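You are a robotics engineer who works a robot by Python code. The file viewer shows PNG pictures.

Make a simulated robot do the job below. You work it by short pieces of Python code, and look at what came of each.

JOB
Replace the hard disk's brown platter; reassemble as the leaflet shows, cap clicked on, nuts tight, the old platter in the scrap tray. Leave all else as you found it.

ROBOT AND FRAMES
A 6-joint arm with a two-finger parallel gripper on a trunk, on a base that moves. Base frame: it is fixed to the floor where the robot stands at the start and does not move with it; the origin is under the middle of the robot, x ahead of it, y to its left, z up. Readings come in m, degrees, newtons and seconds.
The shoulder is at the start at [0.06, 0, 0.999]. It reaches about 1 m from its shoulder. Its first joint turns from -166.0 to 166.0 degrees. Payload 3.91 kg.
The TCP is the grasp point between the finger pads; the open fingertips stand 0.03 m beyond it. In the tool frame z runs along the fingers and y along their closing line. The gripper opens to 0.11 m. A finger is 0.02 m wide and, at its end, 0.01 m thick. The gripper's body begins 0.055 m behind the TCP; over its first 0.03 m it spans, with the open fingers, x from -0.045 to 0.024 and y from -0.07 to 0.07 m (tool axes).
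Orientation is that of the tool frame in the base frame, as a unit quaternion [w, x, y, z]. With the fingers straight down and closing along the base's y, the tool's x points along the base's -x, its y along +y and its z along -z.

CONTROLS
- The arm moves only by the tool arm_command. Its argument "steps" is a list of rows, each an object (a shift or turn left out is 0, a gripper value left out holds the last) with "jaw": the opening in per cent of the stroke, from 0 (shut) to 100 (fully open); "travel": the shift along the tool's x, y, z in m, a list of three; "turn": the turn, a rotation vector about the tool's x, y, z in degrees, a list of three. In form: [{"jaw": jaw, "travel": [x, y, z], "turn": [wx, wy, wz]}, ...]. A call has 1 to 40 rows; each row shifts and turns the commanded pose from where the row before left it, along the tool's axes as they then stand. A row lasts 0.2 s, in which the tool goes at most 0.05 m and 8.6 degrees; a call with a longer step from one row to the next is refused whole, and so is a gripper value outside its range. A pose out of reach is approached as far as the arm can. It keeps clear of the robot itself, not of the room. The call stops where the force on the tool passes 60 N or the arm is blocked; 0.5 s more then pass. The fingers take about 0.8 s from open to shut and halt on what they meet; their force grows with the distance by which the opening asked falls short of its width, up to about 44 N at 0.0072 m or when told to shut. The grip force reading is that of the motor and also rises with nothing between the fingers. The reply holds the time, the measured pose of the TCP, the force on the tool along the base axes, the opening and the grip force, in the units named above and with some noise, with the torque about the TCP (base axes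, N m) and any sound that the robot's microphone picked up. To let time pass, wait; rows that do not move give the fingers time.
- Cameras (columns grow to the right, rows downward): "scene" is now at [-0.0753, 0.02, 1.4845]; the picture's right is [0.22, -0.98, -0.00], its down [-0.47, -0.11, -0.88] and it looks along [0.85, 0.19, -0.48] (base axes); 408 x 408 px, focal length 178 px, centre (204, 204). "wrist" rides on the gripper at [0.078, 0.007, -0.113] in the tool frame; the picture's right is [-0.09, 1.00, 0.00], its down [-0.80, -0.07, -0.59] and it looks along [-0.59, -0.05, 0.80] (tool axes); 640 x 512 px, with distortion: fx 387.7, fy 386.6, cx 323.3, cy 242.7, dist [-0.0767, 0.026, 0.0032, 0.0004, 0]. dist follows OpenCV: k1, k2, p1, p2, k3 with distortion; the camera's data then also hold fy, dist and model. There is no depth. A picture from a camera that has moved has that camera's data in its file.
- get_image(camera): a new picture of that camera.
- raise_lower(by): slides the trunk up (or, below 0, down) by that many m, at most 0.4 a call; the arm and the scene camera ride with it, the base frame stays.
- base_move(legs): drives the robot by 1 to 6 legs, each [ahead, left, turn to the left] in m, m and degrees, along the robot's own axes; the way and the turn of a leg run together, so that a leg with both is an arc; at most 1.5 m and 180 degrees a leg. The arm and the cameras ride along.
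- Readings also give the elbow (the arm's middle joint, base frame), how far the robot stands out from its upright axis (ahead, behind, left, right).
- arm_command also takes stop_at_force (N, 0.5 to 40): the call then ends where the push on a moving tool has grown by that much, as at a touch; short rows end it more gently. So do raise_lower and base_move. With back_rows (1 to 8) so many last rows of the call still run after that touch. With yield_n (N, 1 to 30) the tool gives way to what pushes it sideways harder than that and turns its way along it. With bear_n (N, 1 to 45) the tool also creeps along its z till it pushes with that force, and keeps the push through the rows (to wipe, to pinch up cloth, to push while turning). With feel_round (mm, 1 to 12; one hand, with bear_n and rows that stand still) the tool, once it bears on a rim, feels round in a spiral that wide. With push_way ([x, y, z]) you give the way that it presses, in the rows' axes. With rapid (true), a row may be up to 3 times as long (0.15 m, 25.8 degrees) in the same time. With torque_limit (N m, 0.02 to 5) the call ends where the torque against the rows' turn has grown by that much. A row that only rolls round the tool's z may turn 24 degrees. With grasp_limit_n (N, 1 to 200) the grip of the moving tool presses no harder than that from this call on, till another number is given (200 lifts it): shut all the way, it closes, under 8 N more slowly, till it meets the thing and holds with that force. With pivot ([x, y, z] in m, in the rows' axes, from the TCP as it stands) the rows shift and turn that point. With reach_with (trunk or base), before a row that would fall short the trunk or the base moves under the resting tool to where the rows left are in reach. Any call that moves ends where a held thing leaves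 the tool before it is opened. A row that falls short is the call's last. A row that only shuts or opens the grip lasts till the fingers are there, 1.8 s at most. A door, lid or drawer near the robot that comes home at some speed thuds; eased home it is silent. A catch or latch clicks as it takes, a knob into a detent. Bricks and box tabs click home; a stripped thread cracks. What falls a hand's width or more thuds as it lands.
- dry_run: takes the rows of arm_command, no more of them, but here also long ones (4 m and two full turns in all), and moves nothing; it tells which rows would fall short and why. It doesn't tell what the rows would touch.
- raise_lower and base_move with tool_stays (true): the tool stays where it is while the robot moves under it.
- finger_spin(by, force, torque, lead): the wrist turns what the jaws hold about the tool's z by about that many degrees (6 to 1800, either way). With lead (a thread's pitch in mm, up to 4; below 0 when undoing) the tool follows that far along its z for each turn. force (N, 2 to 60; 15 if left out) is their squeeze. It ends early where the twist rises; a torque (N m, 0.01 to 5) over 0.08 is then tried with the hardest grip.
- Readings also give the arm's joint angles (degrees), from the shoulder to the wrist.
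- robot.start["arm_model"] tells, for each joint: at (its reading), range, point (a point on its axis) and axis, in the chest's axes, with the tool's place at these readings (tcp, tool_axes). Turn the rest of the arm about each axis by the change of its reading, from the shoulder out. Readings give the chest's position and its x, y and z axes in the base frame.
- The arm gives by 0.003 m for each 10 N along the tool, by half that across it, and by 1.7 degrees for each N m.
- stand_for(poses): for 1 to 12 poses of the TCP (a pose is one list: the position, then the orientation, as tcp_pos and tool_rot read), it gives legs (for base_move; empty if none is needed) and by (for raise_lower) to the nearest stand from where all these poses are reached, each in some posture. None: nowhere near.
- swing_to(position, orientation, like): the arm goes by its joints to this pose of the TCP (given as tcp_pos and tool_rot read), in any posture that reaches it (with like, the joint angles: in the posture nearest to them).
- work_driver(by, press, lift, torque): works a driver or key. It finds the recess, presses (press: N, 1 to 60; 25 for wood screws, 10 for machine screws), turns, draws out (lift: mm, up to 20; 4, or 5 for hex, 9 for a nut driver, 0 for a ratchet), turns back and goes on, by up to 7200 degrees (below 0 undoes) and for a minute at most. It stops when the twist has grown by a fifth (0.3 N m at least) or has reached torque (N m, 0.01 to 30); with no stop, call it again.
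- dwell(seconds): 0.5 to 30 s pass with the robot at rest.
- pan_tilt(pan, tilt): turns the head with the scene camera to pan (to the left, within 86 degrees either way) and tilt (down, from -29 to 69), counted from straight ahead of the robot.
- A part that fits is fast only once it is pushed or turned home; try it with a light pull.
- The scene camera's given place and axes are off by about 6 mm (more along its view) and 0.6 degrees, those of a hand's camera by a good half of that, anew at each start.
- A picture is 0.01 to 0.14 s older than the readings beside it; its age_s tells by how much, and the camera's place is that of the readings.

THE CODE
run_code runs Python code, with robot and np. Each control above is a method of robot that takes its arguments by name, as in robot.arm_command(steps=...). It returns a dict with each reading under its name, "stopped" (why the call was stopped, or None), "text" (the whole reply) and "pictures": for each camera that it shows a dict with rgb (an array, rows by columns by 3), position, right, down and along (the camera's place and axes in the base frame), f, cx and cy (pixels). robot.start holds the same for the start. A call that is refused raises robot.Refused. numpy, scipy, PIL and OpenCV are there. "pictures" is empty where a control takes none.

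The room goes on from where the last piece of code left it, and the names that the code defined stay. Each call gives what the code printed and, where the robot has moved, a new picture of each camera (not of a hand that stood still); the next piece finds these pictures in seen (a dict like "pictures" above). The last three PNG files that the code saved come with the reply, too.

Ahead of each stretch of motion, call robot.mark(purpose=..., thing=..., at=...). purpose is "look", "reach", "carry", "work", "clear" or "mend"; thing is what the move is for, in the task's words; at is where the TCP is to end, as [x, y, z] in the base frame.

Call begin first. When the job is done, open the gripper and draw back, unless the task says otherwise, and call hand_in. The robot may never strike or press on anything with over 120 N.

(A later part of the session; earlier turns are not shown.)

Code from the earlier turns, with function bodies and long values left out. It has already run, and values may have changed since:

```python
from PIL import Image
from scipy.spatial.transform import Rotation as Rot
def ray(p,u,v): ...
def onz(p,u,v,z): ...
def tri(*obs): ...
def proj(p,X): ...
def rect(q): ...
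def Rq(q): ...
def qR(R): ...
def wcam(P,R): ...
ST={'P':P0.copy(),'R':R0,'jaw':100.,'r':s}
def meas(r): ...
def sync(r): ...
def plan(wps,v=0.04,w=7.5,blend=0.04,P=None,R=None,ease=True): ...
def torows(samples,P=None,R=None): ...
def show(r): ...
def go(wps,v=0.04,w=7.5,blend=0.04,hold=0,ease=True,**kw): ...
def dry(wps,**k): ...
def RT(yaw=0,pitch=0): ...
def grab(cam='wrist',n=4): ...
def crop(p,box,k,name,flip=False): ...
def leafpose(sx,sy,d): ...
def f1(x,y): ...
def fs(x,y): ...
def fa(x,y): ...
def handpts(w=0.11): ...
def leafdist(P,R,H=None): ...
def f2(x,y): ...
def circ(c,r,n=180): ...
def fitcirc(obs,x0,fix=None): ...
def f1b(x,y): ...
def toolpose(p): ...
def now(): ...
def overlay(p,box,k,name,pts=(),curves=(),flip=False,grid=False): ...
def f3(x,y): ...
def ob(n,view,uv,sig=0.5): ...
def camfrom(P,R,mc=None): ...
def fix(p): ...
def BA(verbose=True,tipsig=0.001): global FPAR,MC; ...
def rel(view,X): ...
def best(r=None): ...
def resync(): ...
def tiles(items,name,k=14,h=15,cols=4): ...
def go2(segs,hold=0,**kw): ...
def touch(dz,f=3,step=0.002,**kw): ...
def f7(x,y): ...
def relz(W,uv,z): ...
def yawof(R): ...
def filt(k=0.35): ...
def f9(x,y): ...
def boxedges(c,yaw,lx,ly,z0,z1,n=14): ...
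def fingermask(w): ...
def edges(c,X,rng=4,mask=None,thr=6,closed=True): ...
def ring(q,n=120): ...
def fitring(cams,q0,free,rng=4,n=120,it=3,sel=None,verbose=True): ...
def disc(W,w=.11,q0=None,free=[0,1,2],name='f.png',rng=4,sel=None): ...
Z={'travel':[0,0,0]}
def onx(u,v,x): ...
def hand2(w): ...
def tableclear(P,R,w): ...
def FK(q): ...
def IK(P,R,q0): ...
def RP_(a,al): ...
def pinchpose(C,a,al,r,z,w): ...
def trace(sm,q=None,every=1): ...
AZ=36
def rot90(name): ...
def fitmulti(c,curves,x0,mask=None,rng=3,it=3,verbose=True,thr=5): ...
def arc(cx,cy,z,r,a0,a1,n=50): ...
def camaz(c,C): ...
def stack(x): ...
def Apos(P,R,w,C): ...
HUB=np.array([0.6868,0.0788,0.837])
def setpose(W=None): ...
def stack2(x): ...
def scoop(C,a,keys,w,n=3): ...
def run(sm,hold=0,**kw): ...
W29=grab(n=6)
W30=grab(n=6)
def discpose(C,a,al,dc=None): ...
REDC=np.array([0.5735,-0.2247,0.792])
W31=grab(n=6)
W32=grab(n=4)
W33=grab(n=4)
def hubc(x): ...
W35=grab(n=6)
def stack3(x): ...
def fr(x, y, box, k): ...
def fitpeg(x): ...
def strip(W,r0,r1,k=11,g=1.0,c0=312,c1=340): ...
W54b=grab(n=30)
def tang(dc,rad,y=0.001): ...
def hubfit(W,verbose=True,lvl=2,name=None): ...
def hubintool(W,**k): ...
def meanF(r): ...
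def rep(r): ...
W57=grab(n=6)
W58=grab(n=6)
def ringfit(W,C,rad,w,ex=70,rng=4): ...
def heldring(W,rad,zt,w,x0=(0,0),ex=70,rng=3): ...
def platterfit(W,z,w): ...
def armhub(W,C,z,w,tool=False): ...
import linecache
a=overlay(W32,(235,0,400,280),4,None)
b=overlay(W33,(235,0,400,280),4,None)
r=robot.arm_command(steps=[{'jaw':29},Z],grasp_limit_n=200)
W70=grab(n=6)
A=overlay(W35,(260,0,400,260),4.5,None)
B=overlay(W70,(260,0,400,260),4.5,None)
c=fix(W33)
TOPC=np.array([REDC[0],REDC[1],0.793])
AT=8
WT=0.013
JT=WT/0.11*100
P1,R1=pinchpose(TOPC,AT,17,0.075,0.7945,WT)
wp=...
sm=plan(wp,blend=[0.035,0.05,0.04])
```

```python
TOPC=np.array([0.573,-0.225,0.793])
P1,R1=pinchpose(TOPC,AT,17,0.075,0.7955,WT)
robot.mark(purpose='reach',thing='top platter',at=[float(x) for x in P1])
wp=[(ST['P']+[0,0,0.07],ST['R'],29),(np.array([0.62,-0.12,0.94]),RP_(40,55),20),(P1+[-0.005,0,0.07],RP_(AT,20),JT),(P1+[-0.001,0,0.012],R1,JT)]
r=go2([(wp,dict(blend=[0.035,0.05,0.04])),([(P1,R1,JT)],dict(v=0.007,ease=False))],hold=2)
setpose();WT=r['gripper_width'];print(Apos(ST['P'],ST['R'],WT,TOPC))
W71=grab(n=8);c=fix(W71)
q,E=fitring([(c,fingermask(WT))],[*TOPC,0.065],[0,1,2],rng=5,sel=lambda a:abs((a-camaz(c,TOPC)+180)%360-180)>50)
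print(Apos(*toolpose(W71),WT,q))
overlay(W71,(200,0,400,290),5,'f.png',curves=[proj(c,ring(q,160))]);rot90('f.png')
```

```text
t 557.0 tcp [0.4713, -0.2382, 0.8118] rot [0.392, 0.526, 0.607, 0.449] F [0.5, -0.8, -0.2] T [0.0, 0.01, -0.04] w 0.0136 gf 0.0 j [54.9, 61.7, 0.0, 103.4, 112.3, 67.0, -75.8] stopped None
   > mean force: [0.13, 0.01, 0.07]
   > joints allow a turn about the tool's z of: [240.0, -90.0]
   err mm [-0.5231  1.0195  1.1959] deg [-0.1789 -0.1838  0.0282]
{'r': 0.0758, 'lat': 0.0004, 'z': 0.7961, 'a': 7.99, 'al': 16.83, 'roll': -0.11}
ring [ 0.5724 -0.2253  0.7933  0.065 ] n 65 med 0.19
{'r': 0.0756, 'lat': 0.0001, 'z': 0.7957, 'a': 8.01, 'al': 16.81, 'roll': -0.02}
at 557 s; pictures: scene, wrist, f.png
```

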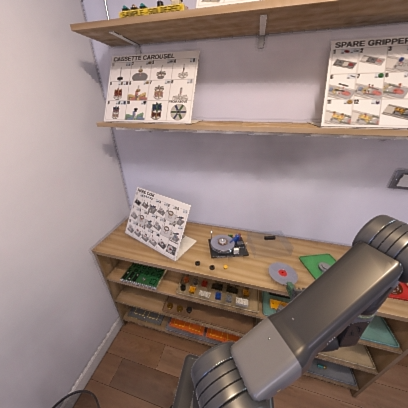

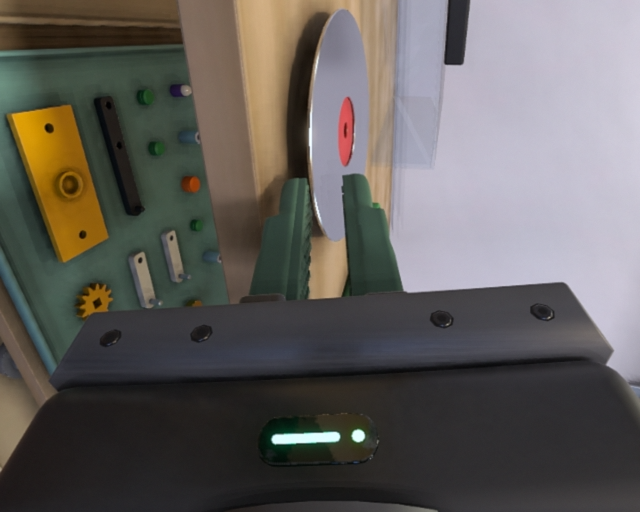

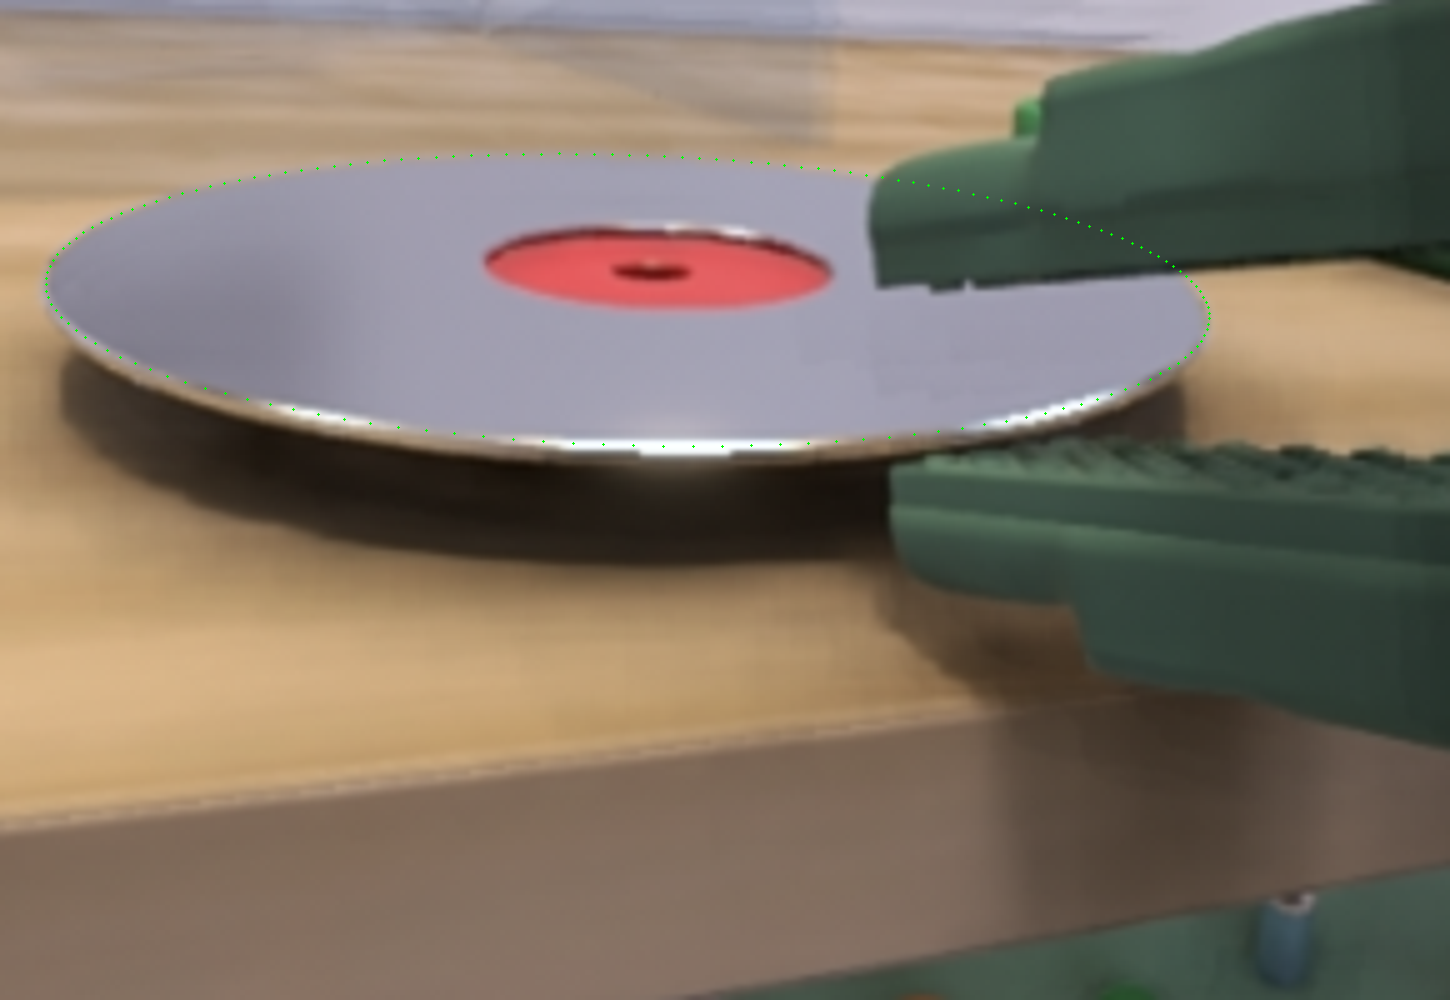

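```python
TOPC=np.array([0.5726,-0.2253,0.7937]);A0=Apos(ST['P'],ST['R'],WT,TOPC);print(A0)
sm=scoop(TOPC,AT,[(A0['al'],A0['r'],A0['z']),(26,.0705,.7907),(26,.0612,.7905),(19,.058,.7935),(12,.054,.796),(7,.0505,.7968)],WT)
print([tableclear(p,r_,WT)[0] for p,r_,j in sm])
r=run(sm,hold=1,stop_at_force=5)
print(Apos(*best(),WT,TOPC))
W72=grab(n=6);c=fix(W72)
overlay(W72,(220,0,400,290),5,'f.png',curves=[proj(c,circ(TOPC,.065,120))]);rot90('f.png')
```

```text
{'r': 0.0754, 'lat': 0.0006, 'z': 0.7961, 'a': 7.99, 'al': 16.83, 'roll': -0.11}
[0.0058, 0.0046, 0.0034, 0.0022, 0.0021, 0.0021, 0.002, 0.0028, 0.0037, 0.0045, 0.0053, 0.006, 0.0061, 0.0056, 0.005, 0.0045]
t 559.1 tcp [0.4856, -0.238, 0.8097] rot [0.348, 0.56, 0.639, 0.397] F [0.2, 0.3, 0.2] T [0.01, 0.04, -0.01] w 0.0136 gf 0.0 j [50.7, 56.8, 0.0, 102.5, 110.4, 54.7, -68.4] stopped stopped in row 8: the force on the tool changed by as much as was asked; the commanded pose now lies on the row's line, as far along as the tool got
   > joints allow a turn about the tool's z of: [240.0, -100.0]
   > stopped in row 8: the force on the tool changed by as much as was asked; the commanded pose now lies on the row's line, as far along as the tool got
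   err mm [-7.9324 -1.5878  2.4459] deg [-2.6132 19.113  -0.461 ]
{'r': 0.0638, 'lat': -0.0012, 'z': 0.7897, 'a': 7.62, 'al': 26.26, 'roll': -0.02}
at 559 s; pictures: scene, wrist, f.png
```

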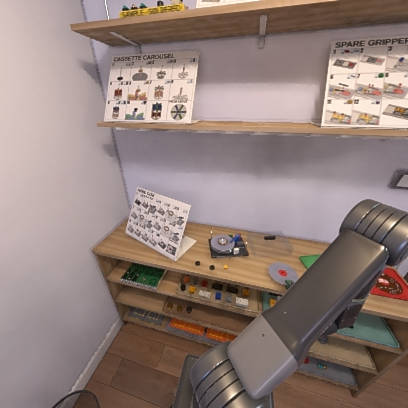

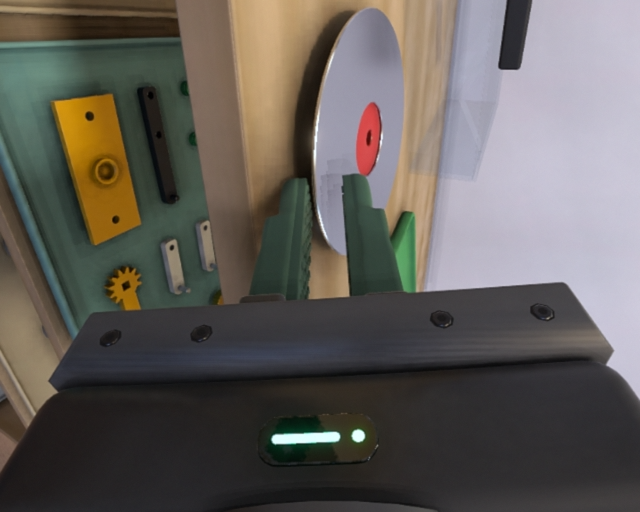

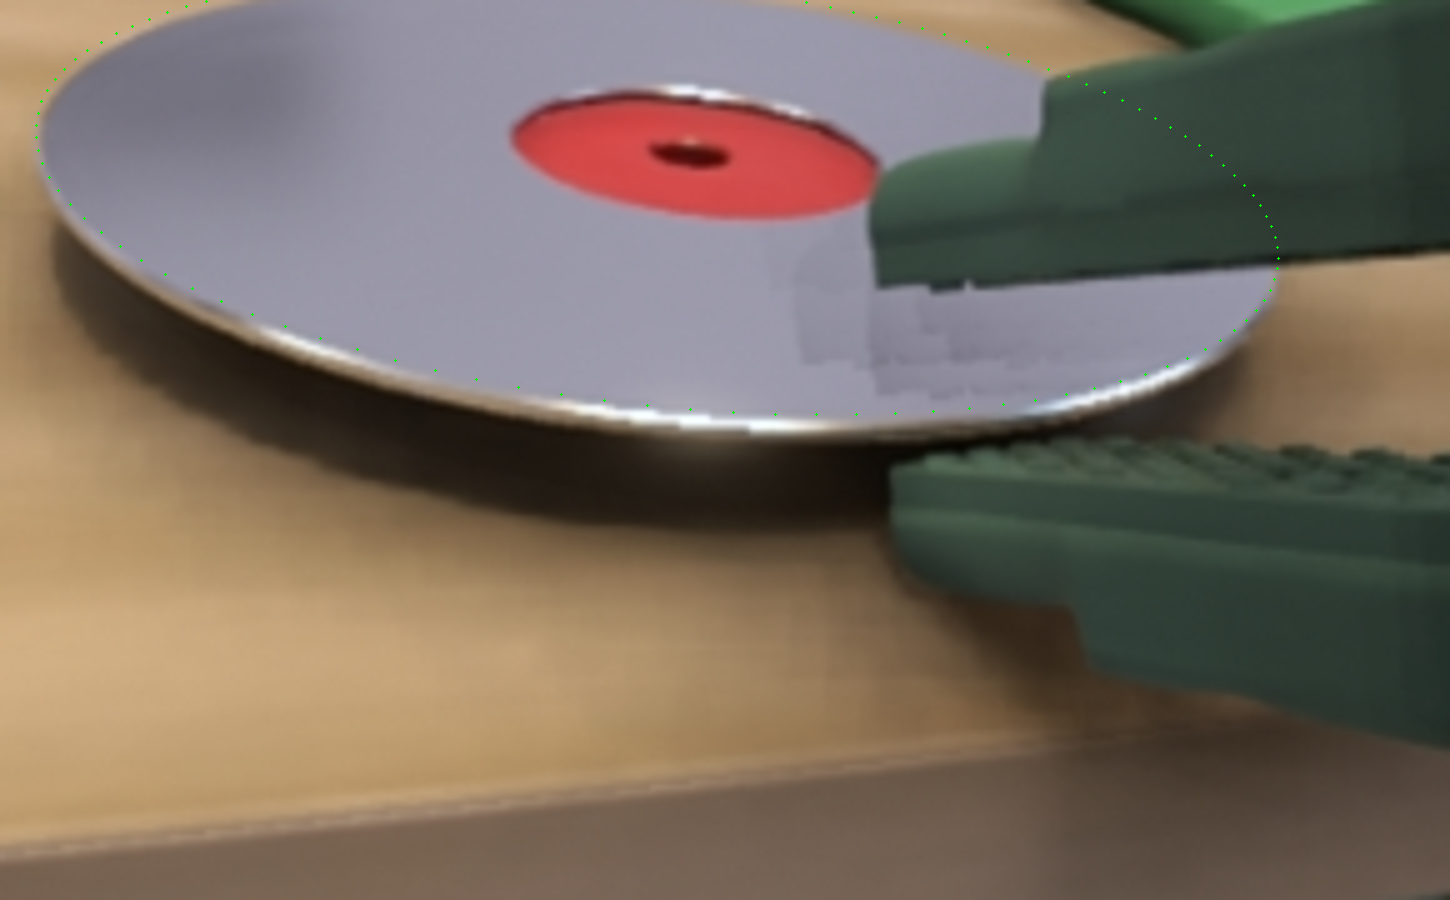

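```python
q,E=fitring([(c,fingermask(WT))],[*TOPC,0.065],[0,1,2],rng=5,sel=lambda a:abs((a-camaz(c,TOPC)+180)%360-180)>50)
print(Apos(*toolpose(W72),WT,q),Apos(*meas(ST['r']),WT,TOPC),Apos(ST['P'],ST['R'],WT,TOPC))
crop(W72,(280,150,360,250),12,'f.png');rot90('f.png')
```

```text
ring [ 0.5729 -0.2256  0.7925  0.065 ] n 62 med 0.14
{'r': 0.0642, 'lat': -0.0009, 'z': 0.7893, 'a': 7.71, 'al': 26.22, 'roll': -0.04} {'r': 0.0637, 'lat': -0.0012, 'z': 0.7901, 'a': 7.53, 'al': 26.29, 'roll': -0.01} {'r': 0.0638, 'lat': -0.0012, 'z': 0.7897, 'a': 7.62, 'al': 26.26, 'roll': -0.02}
at 559 s; pictures: f.png
```

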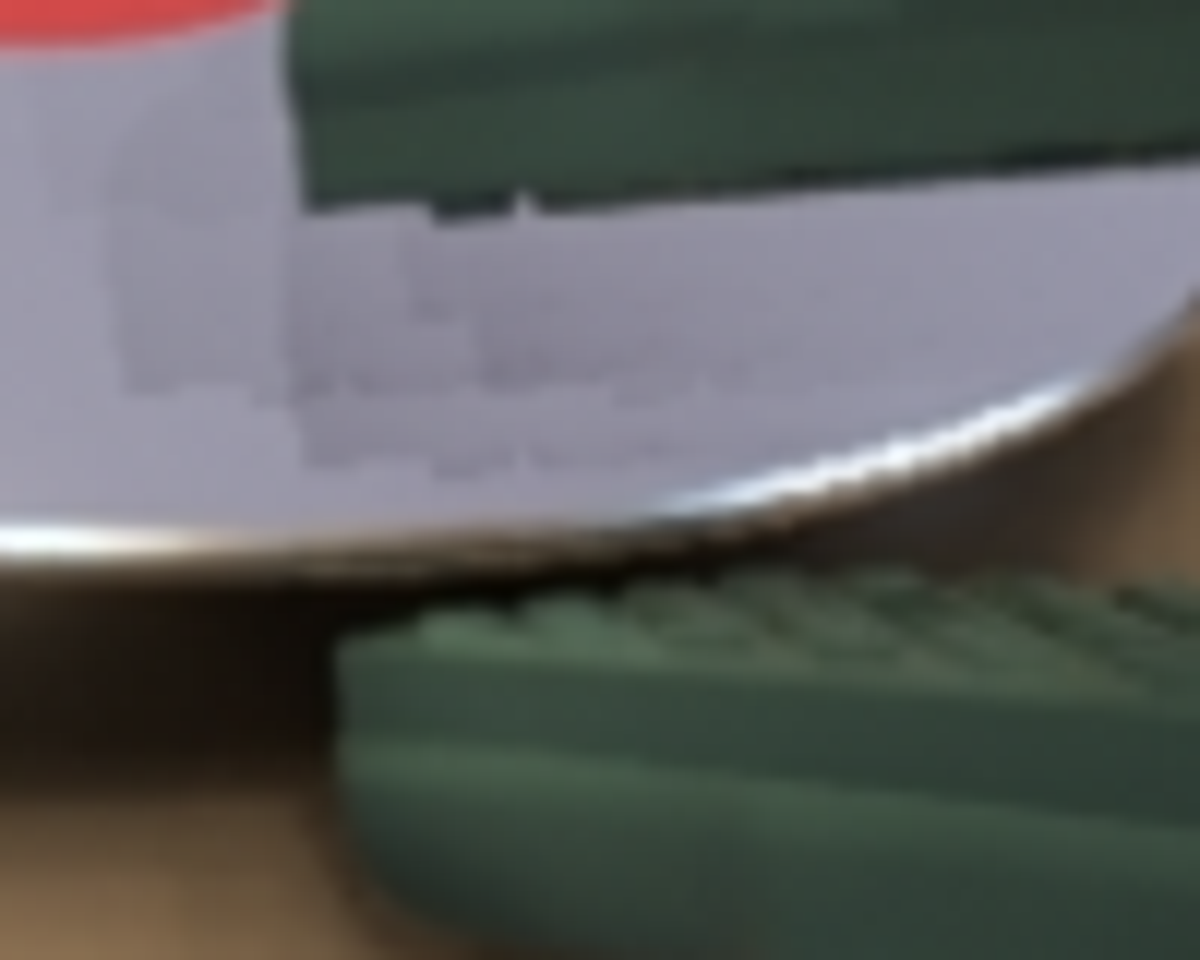

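```python
A0=Apos(ST['P'],ST['R'],WT,TOPC);AT=A0['a']
ft=np.array([np.cos(np.radians(AT)),np.sin(np.radians(AT)),0]);lt=np.array([-ft[1],ft[0],0])
TB=TOPC+lt*A0['lat']+ft*(0.0642-A0['r']);A0=Apos(ST['P'],ST['R'],WT,TB);print(A0)
sm=scoop(TB,AT,[(A0['al'],A0['r'],A0['z']+.0005),(25,.061,.7912),(19,.058,.794),(12,.054,.7965),(7,.0505,.7973)],WT,n=2)
r=run(sm,hold=1,stop_at_force=5)
print(Apos(*best(),WT,TB))
W73=grab(n=6);c=fix(W73)
q,E=fitring([(c,fingermask(WT))],[TB[0]+.001,TB[1],.7955,.065,0.008,0.06],[0,1,2,4,5],rng=4,sel=lambda a:abs((a-camaz(c,TB)+180)%360-180)>45)
Pc,Rc=toolpose(W73);print('centre in tool',Rc.inv().apply(q[:3]-Pc))
overlay(W73,(240,0,400,290),5,'f.png',curves=[proj(c,ring(q,120))]);rot90('f.png')
```

```text
{'r': 0.0642, 'lat': -0.0, 'z': 0.7897, 'a': 7.62, 'al': 26.26, 'roll': -0.02}
t 561.4 tcp [0.4945, -0.2361, 0.806] rot [0.437, 0.492, 0.564, 0.5] F [0.0, -1.1, -1.3] T [-0.03, 0.0, -0.01] w 0.0136 gf 0.2 j [53.4, 67.8, 0.0, 100.2, 117.0, 77.5, -79.3] stopped None
   > joints allow a turn about the tool's z of: [250.0, -90.0]
   err mm [ 0.484   0.924  -1.7541] deg [-0.0314 -0.168   0.1335]
{'r': 0.0509, 'lat': 0.001, 'z': 0.7961, 'a': 7.78, 'al': 6.88, 'roll': 0.0}
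ring [ 0.5772 -0.2238  0.7945  0.065  -0.011   0.0683] n 90 med 0.21
centre in tool [ 0.0012 -0.002   0.0865]
at 561 s; pictures: scene, wrist, f.png
```

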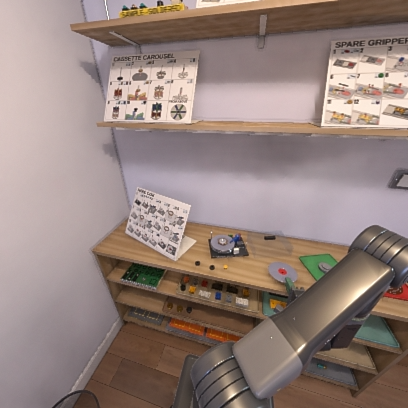

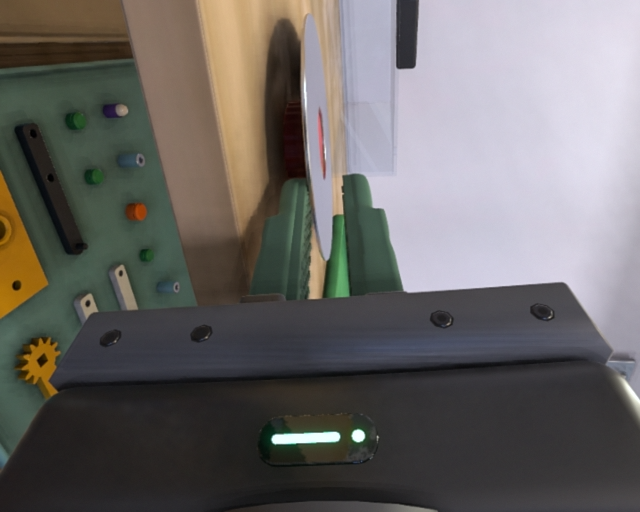

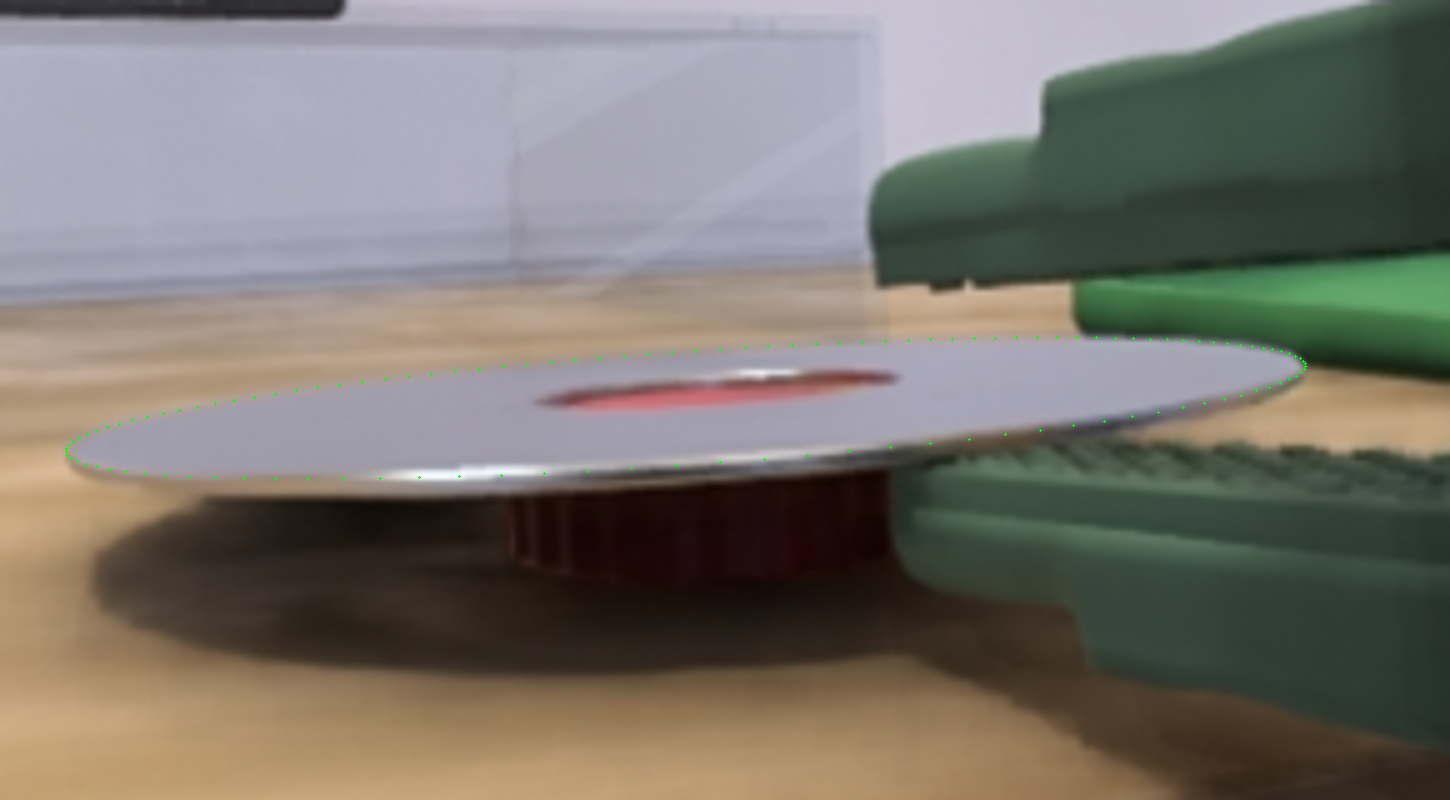

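```python
tc=camfrom(np.zeros(3),Rot.identity())
for dc in([0,0,.0814],[0.001,0,.0814],[0.0012,0,.0865],[0,0,.0865],[0.001,0,.084]): print(dc,tang(dc,.065),tang(dc,.02))
def tangmeas(W,r0,r1,c0,c1,k=12,name=None):
    return overlay(W,(c0,r0,c1,r1),k,name)
ims=[np.vstack([tangmeas(W,5,30,295,335),tangmeas(W,100,190,295,335)[:, :],tangmeas(W,250,275,305,345)]) for W in(W32,W73)]
Image.fromarray(np.hstack(ims)).rotate(90,expand=True).save('f.png')
```

```text
[0, 0, 0.0814] (np.float64(16.0), np.float64(267.9)) (np.float64(111.0), np.float64(185.5))
[0.001, 0, 0.0814] (np.float64(13.7), np.float64(266.4)) (np.float64(109.2), np.float64(183.9))
[0.0012, 0, 0.0865] (np.float64(12.1), np.float64(260.0)) (np.float64(105.8), np.float64(179.3))
[0, 0, 0.0865] (np.float64(14.8), np.float64(261.7)) (np.float64(108.0), np.float64(181.2))
[0.001, 0, 0.084] (np.float64(13.1), np.float64(263.3)) (np.float64(107.6), np.float64(181.7))
at 561 s; pictures: f.png
```

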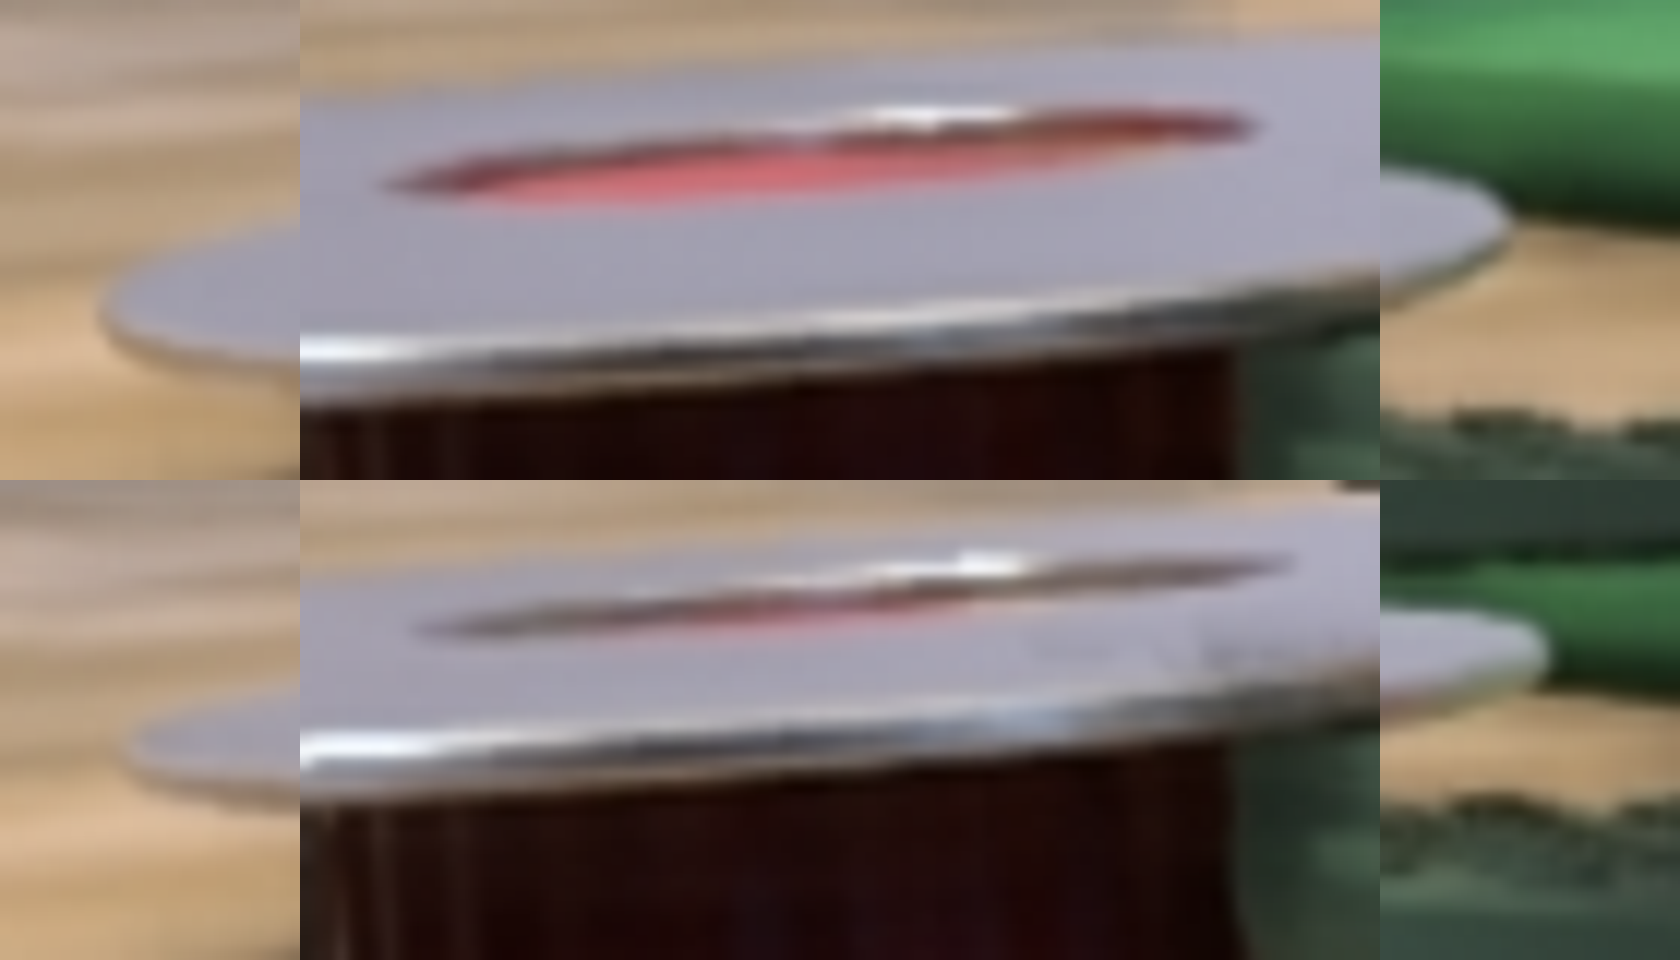

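```python
setpose();p0=ST['P'].copy()
r=run([(p0+ft*0.0015+[0,0,.0004],ST['R'],ST['jaw']),(p0+ft*0.003+[0,0,.0008],ST['R'],ST['jaw'])])
robot.mark(purpose='carry',thing='top platter',at=[0.619,0.029,0.843])
r=robot.arm_command(steps=[{'jaw':0},Z,Z],grasp_limit_n=35);ST['jaw']=0.;show(r);ST['r']=r
W74=grab(n=12)
ims=[np.vstack([tangmeas(W,5,30,295,345),tangmeas(W,100,190,295,345)[:, :],tangmeas(W,250,275,305,355)]) for W in(W31,W74)]
Image.fromarray(np.hstack(ims)).rotate(90,expand=True).save('f.png')
```

```text
t 562.2 tcp [0.4967, -0.2361, 0.8081] rot [0.437, 0.492, 0.564, 0.5] F [0.2, 0.4, -0.1] T [0.02, -0.01, -0.01] w 0.0136 gf 0.0 j [53.0, 67.7, 0.0, 100.0, 117.4, 77.3, -79.1] stopped None
   > joints allow a turn about the tool's z of: [250.0, -90.0]
   err mm [ 0.2312 -0.1531  0.8526] deg [-0.0518 -0.0521 -0.0271]
t 563.4 tcp [0.4957, -0.2359, 0.8081] rot [0.436, 0.493, 0.565, 0.498] F [0.0, -1.0, 0.3] T [-0.04, 0.03, 0.01] w 0.0012 gf 44.1 j [53.0, 67.5, 0.0, 100.1, 117.5, 77.0, -79.3] stopped None
   > mean force: [0.04, 0.09, 0.32]
   > joints allow a turn about the tool's z of: [250.0, -90.0]
at 563 s; pictures: scene, wrist, f.png
```

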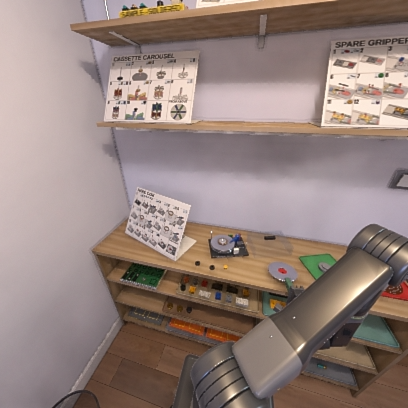

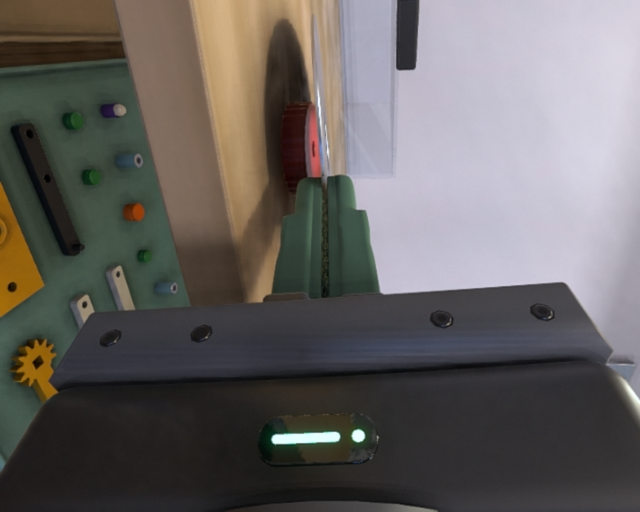

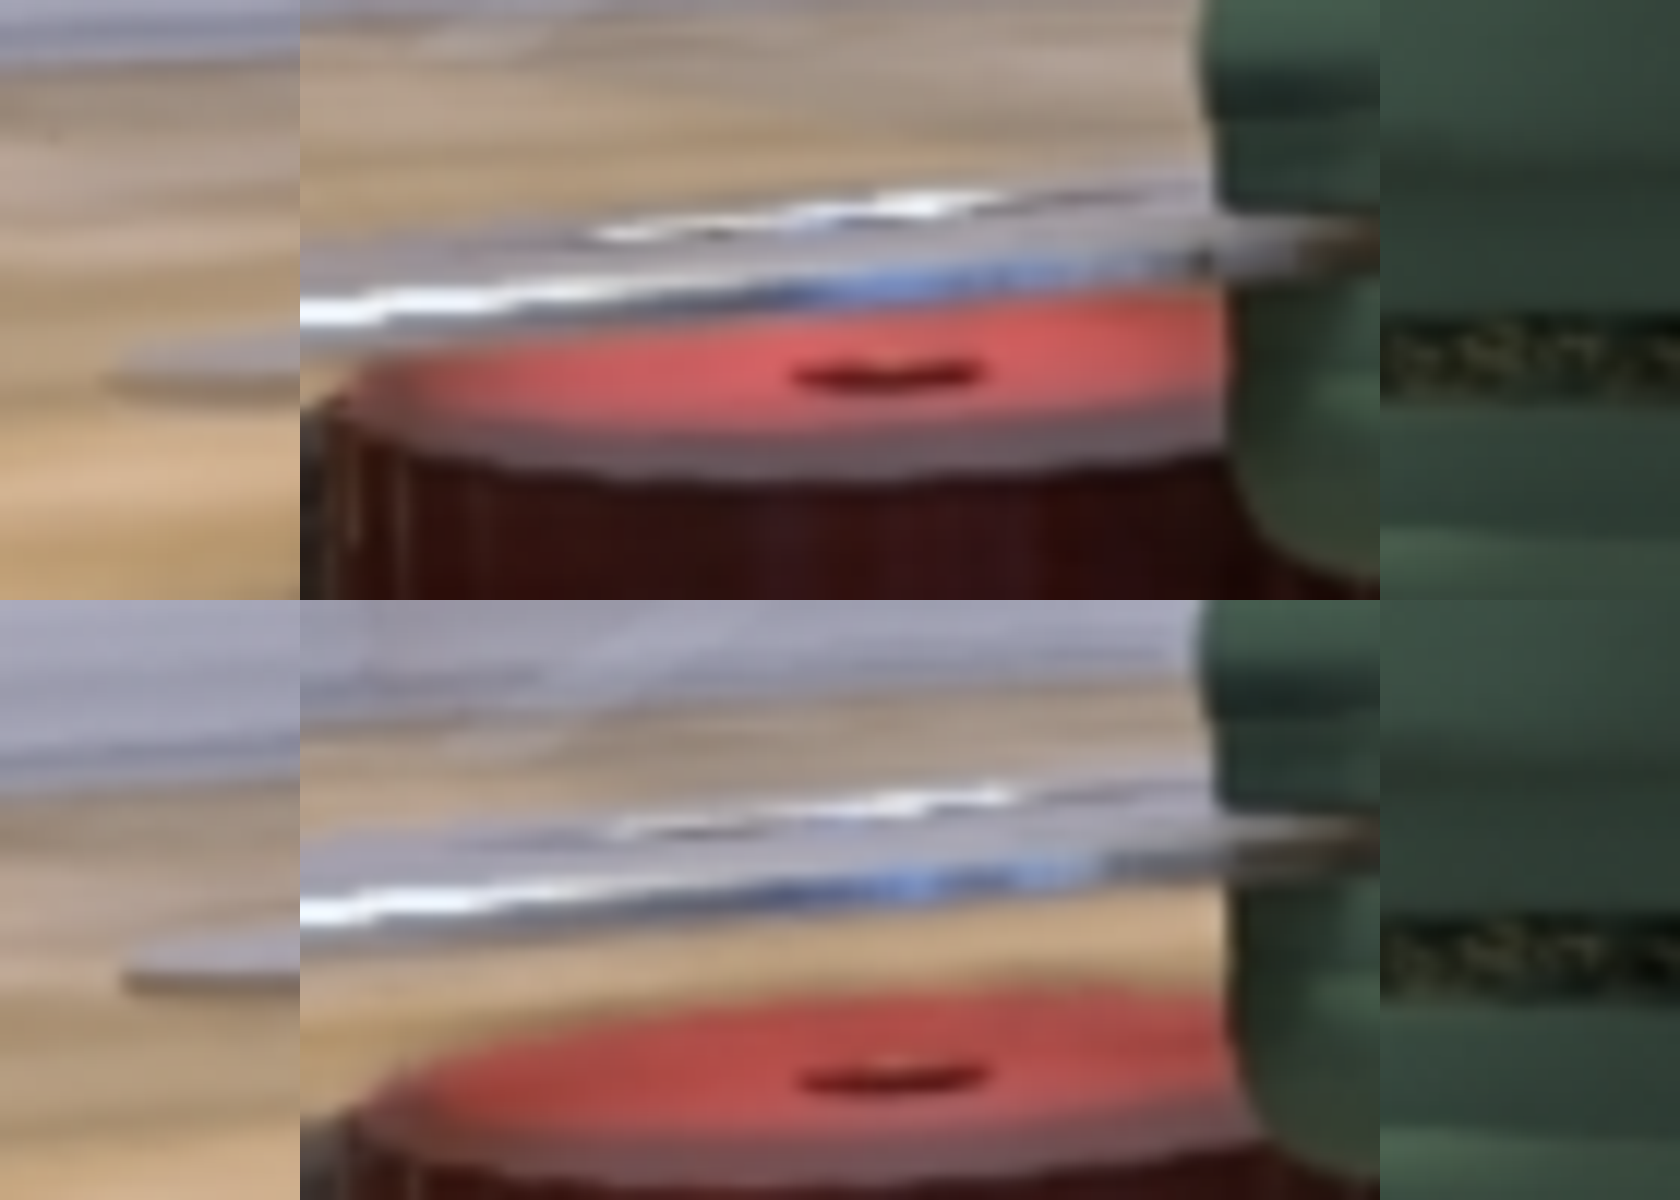

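```python
for W in (W29,W30): h=hubintool(W,lvl=1,name='g.png')
print('new platter at seat');hubintool(W57);hubintool(W58)
ims=[strip(W,170,300,g=0.55) for W in(W30,W31,W74,W54b)]
Image.fromarray(np.hstack(ims[::-1])).rotate(90,expand=True).save('f.png')
ims=[strip(W,85,200,12,g=1.0,c0=308,c1=336) for W in(W30,W31,W74,W54b)]
Image.fromarray(np.hstack(ims[::-1])).rotate(90,expand=True).save('h.png')
```

```text
fit [0.6877 0.0774 0.8388] sd [0.49 0.29 0.12] n [50, 50, 25, 6, 0] med 0.1
axis in tool [0.0008 0.     0.0811] platter above hub top 0.0047
fit [0.6879 0.0784 0.8369] sd [0.49 0.27 0.12] n [50, 50, 25, 8, 0] med 0.19
axis in tool [-0.     -0.      0.0821] platter above hub top 0.0056
new platter at seat
fit [0.6865 0.0779 0.8372] sd [0.56 0.38 0.17] n [50, 50, 25, 8, 0] med 0.2
axis in tool [ 0.0013 -0.      0.0807] platter above hub top -0.0015
fit [0.6893 0.0786 0.8374] sd [0.45 0.27 0.14] n [50, 50, 25, 8, 0] med 0.18
axis in tool [0.0012 0.     0.0814] platter above hub top -0.0084
at 563 s; pictures: g.png, f.png, h.png
```

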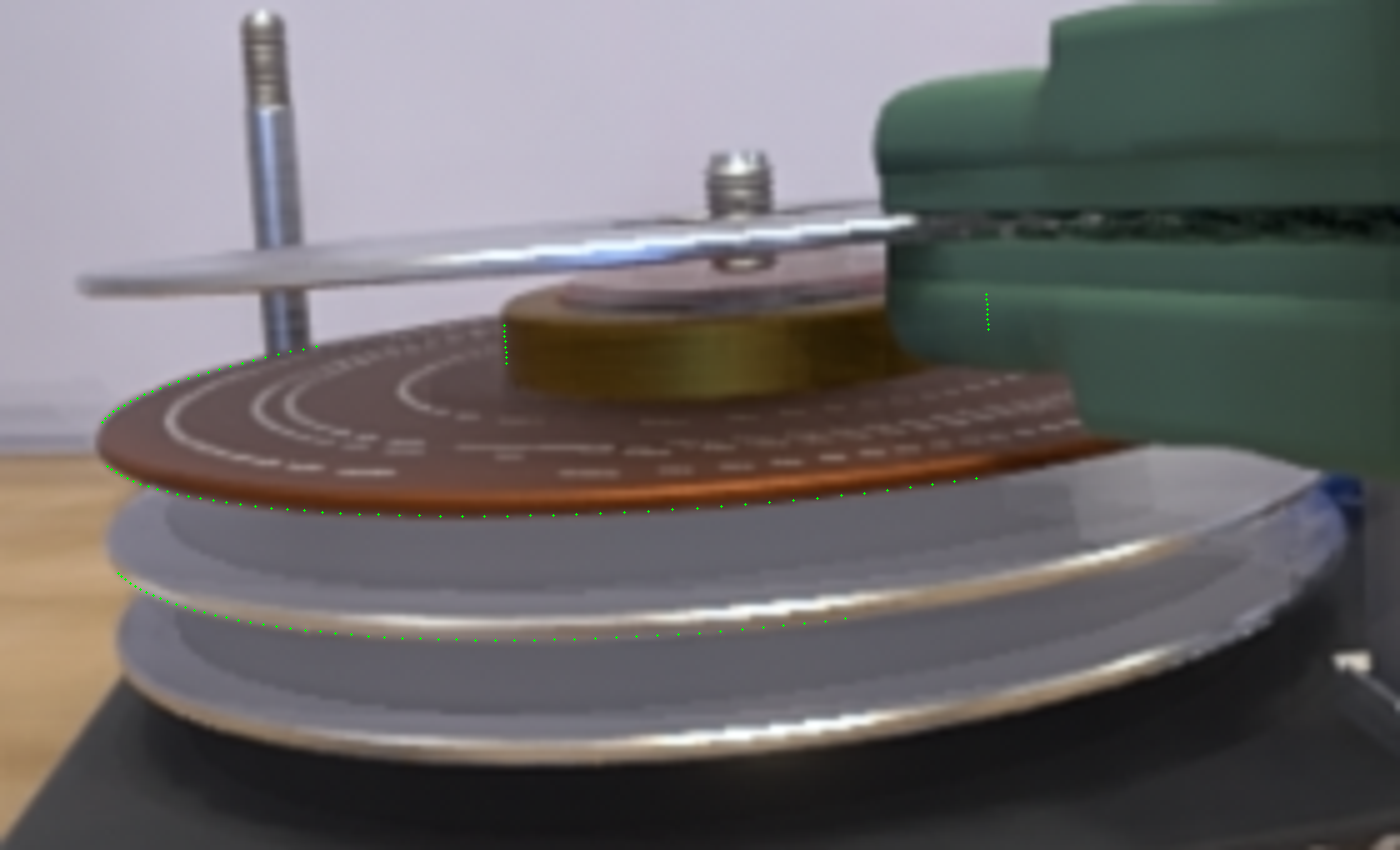

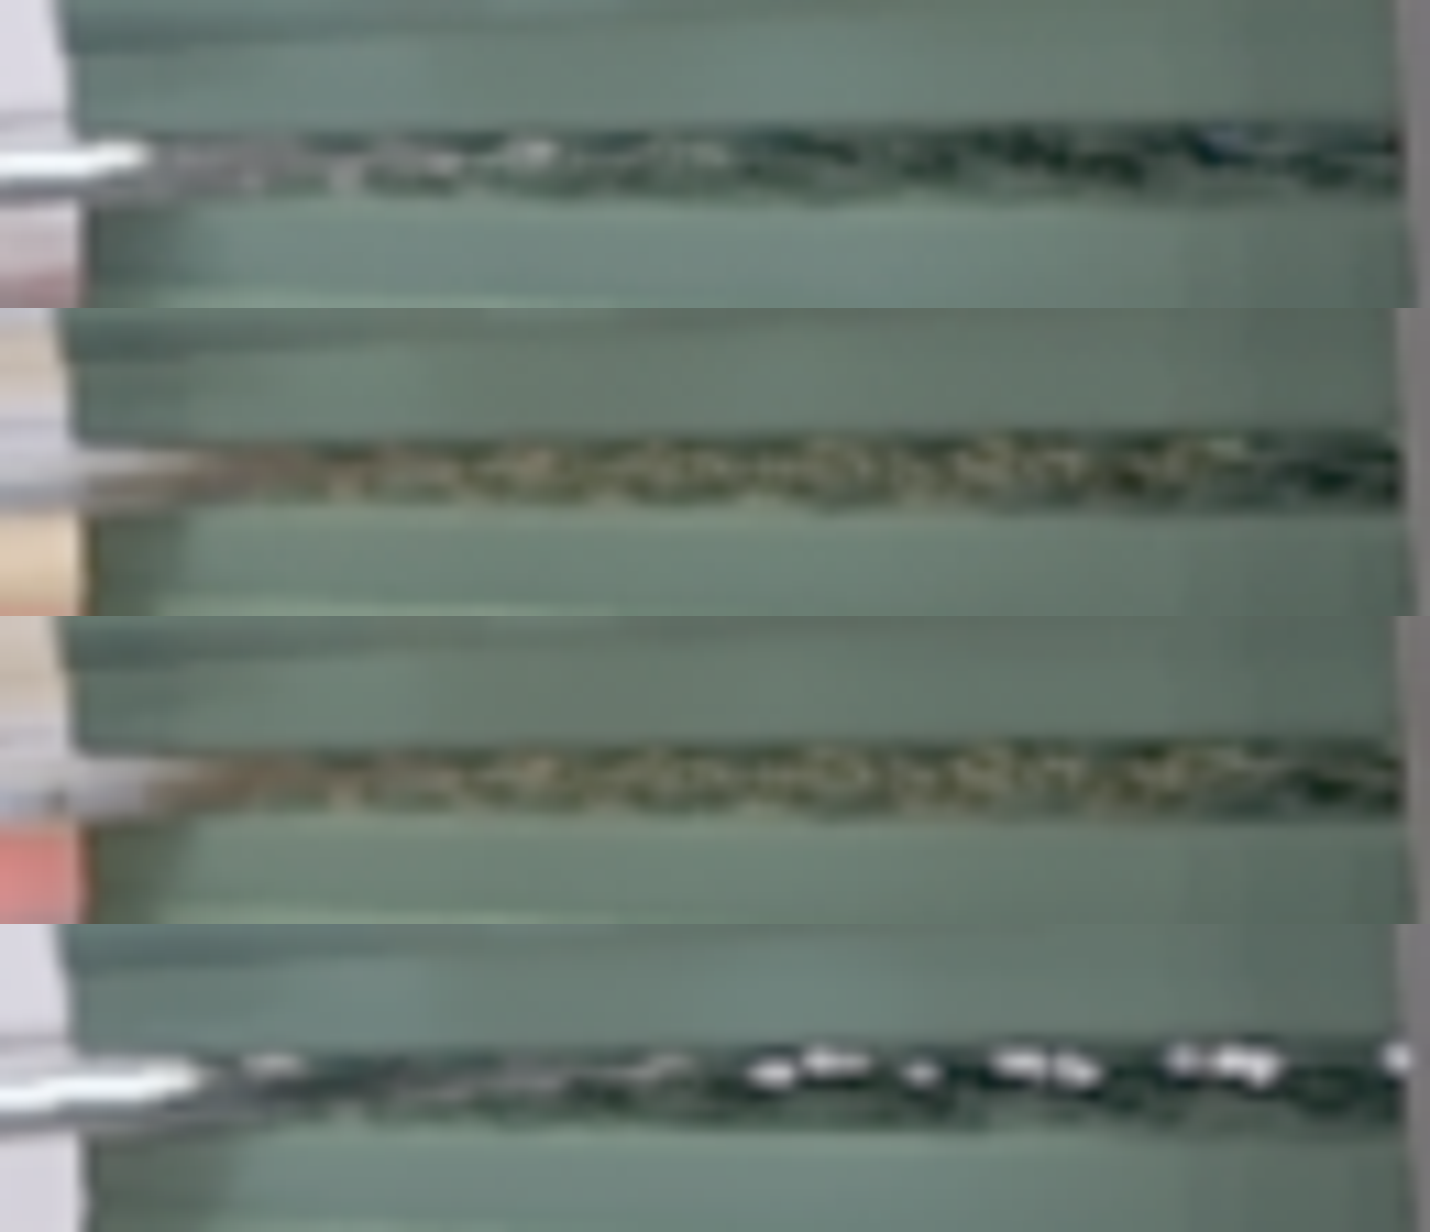

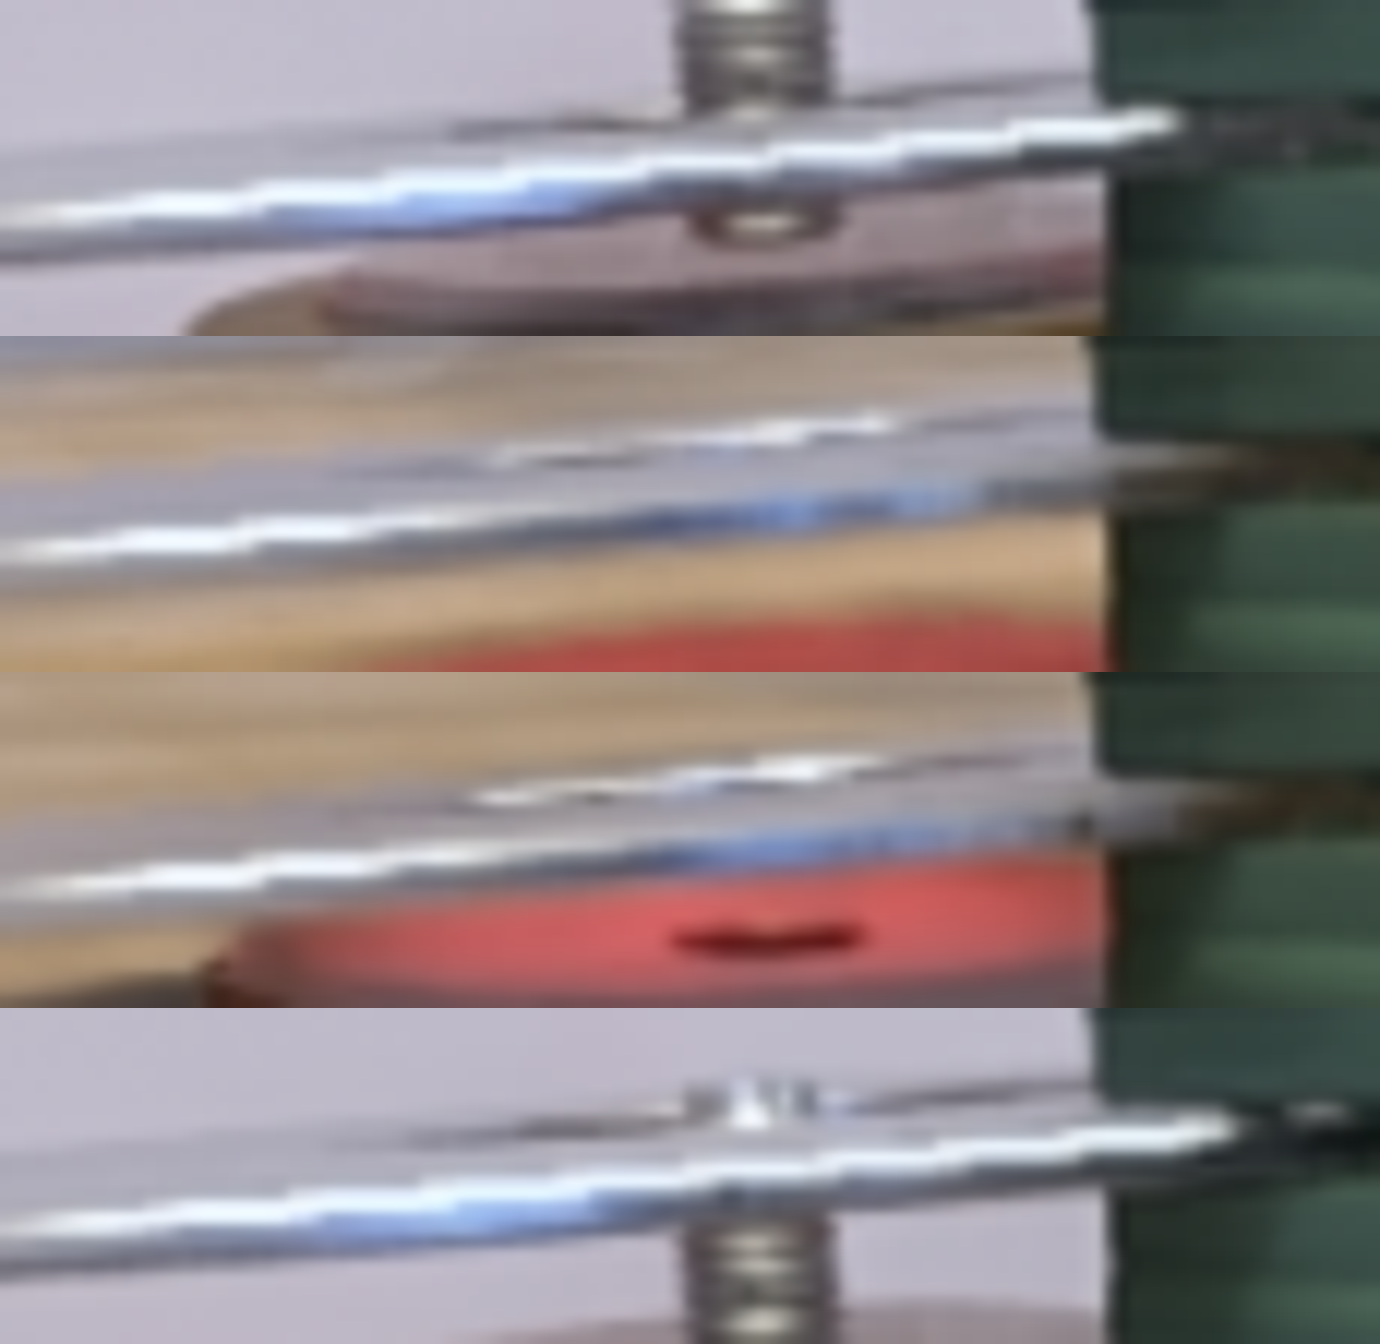

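```python
DCt=np.array([0.0008,0,0.0853])
setpose();p0=ST['P'].copy();C0=p0+ST['R'].apply(DCt);print(C0)
wp=[discpose(C0+[0,0,0.105],AT,6,DCt),discpose([HUB[0],HUB[1],0.905],AZ,3,DCt),discpose([HUB[0],HUB[1],0.882],AZ,3,DCt)]
sm=plan(wp,blend=[0.045,0.018],v=0.036);print([np.round(p+r_.apply(DCt),3).tolist() for p,r_,j in sm])
dr=robot.dry_run(steps=torows(sm))['text'];print(dr)
assert 'every row' in dr
r=go2([(wp,dict(blend=[0.045,0.018],v=0.036)),([discpose([HUB[0],HUB[1],0.846],AZ,3,DCt)],dict(v=0.012))],hold=1)
W75=grab(n=20);P,R=best();print(P+R.apply(DCt),Apos(P,R,.0019,HUB))
h=hubintool(W75,lvl=1,name='g.png')
ims=[strip(W,85,215,12,g=1.0,c0=308,c1=336) for W in(W30,W75,W54b)]
Image.fromarray(np.hstack(ims[::-1])).rotate(90,expand=True).save('h.png')
ims=[strip(W,5,60,24,g=1.0,c0=306,c1=322) for W in(W30,W75,W54b)]
Image.fromarray(np.hstack(ims[::-1])).rotate(90,expand=True).save('f.png')
```

```text
[ 0.5795 -0.2238  0.7972]
[[0.58, -0.224, 0.819], [0.58, -0.224, 0.856], [0.584, -0.213, 0.89], [0.597, -0.179, 0.903], [0.611, -0.141, 0.903], [0.624, -0.103, 0.903], [0.638, -0.066, 0.904], [0.651, -0.029, 0.904], [0.663, 0.008, 0.904], [0.676, 0.045, 0.905], [0.687, 0.078, 0.896], [0.687, 0.079, 0.882]]
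every row is in reach
t 567.1 tcp [0.6195, 0.028, 0.8525] rot [0.316, 0.329, 0.642, 0.616] F [0.1, 0.1, -0.8] T [-0.04, 0.05, 0.01] w 0.0012 gf 44.2 j [18.1, 63.7, 0.0, 94.5, 123.4, 75.0, -72.0] stopped None
   > joints allow a turn about the tool's z of: [240.0, -100.0]
   err mm [ 1.1443 -0.0834  2.0357] deg [ 0.358  -0.5361 -0.2895]
[0.688  0.0783 0.8483] {'r': 0.0542, 'lat': -0.0019, 'z': 0.8497, 'a': 35.73, 'al': 2.44, 'roll': -0.02}
fit [0.6888 0.0792 0.8366] sd [0.42 0.23 0.12] n [49, 50, 24, 8, 0] med 0.18
axis in tool [0.001  0.     0.0867] platter above hub top 0.0111
at 567 s; pictures: scene, wrist, g.png, h.png, f.png
```

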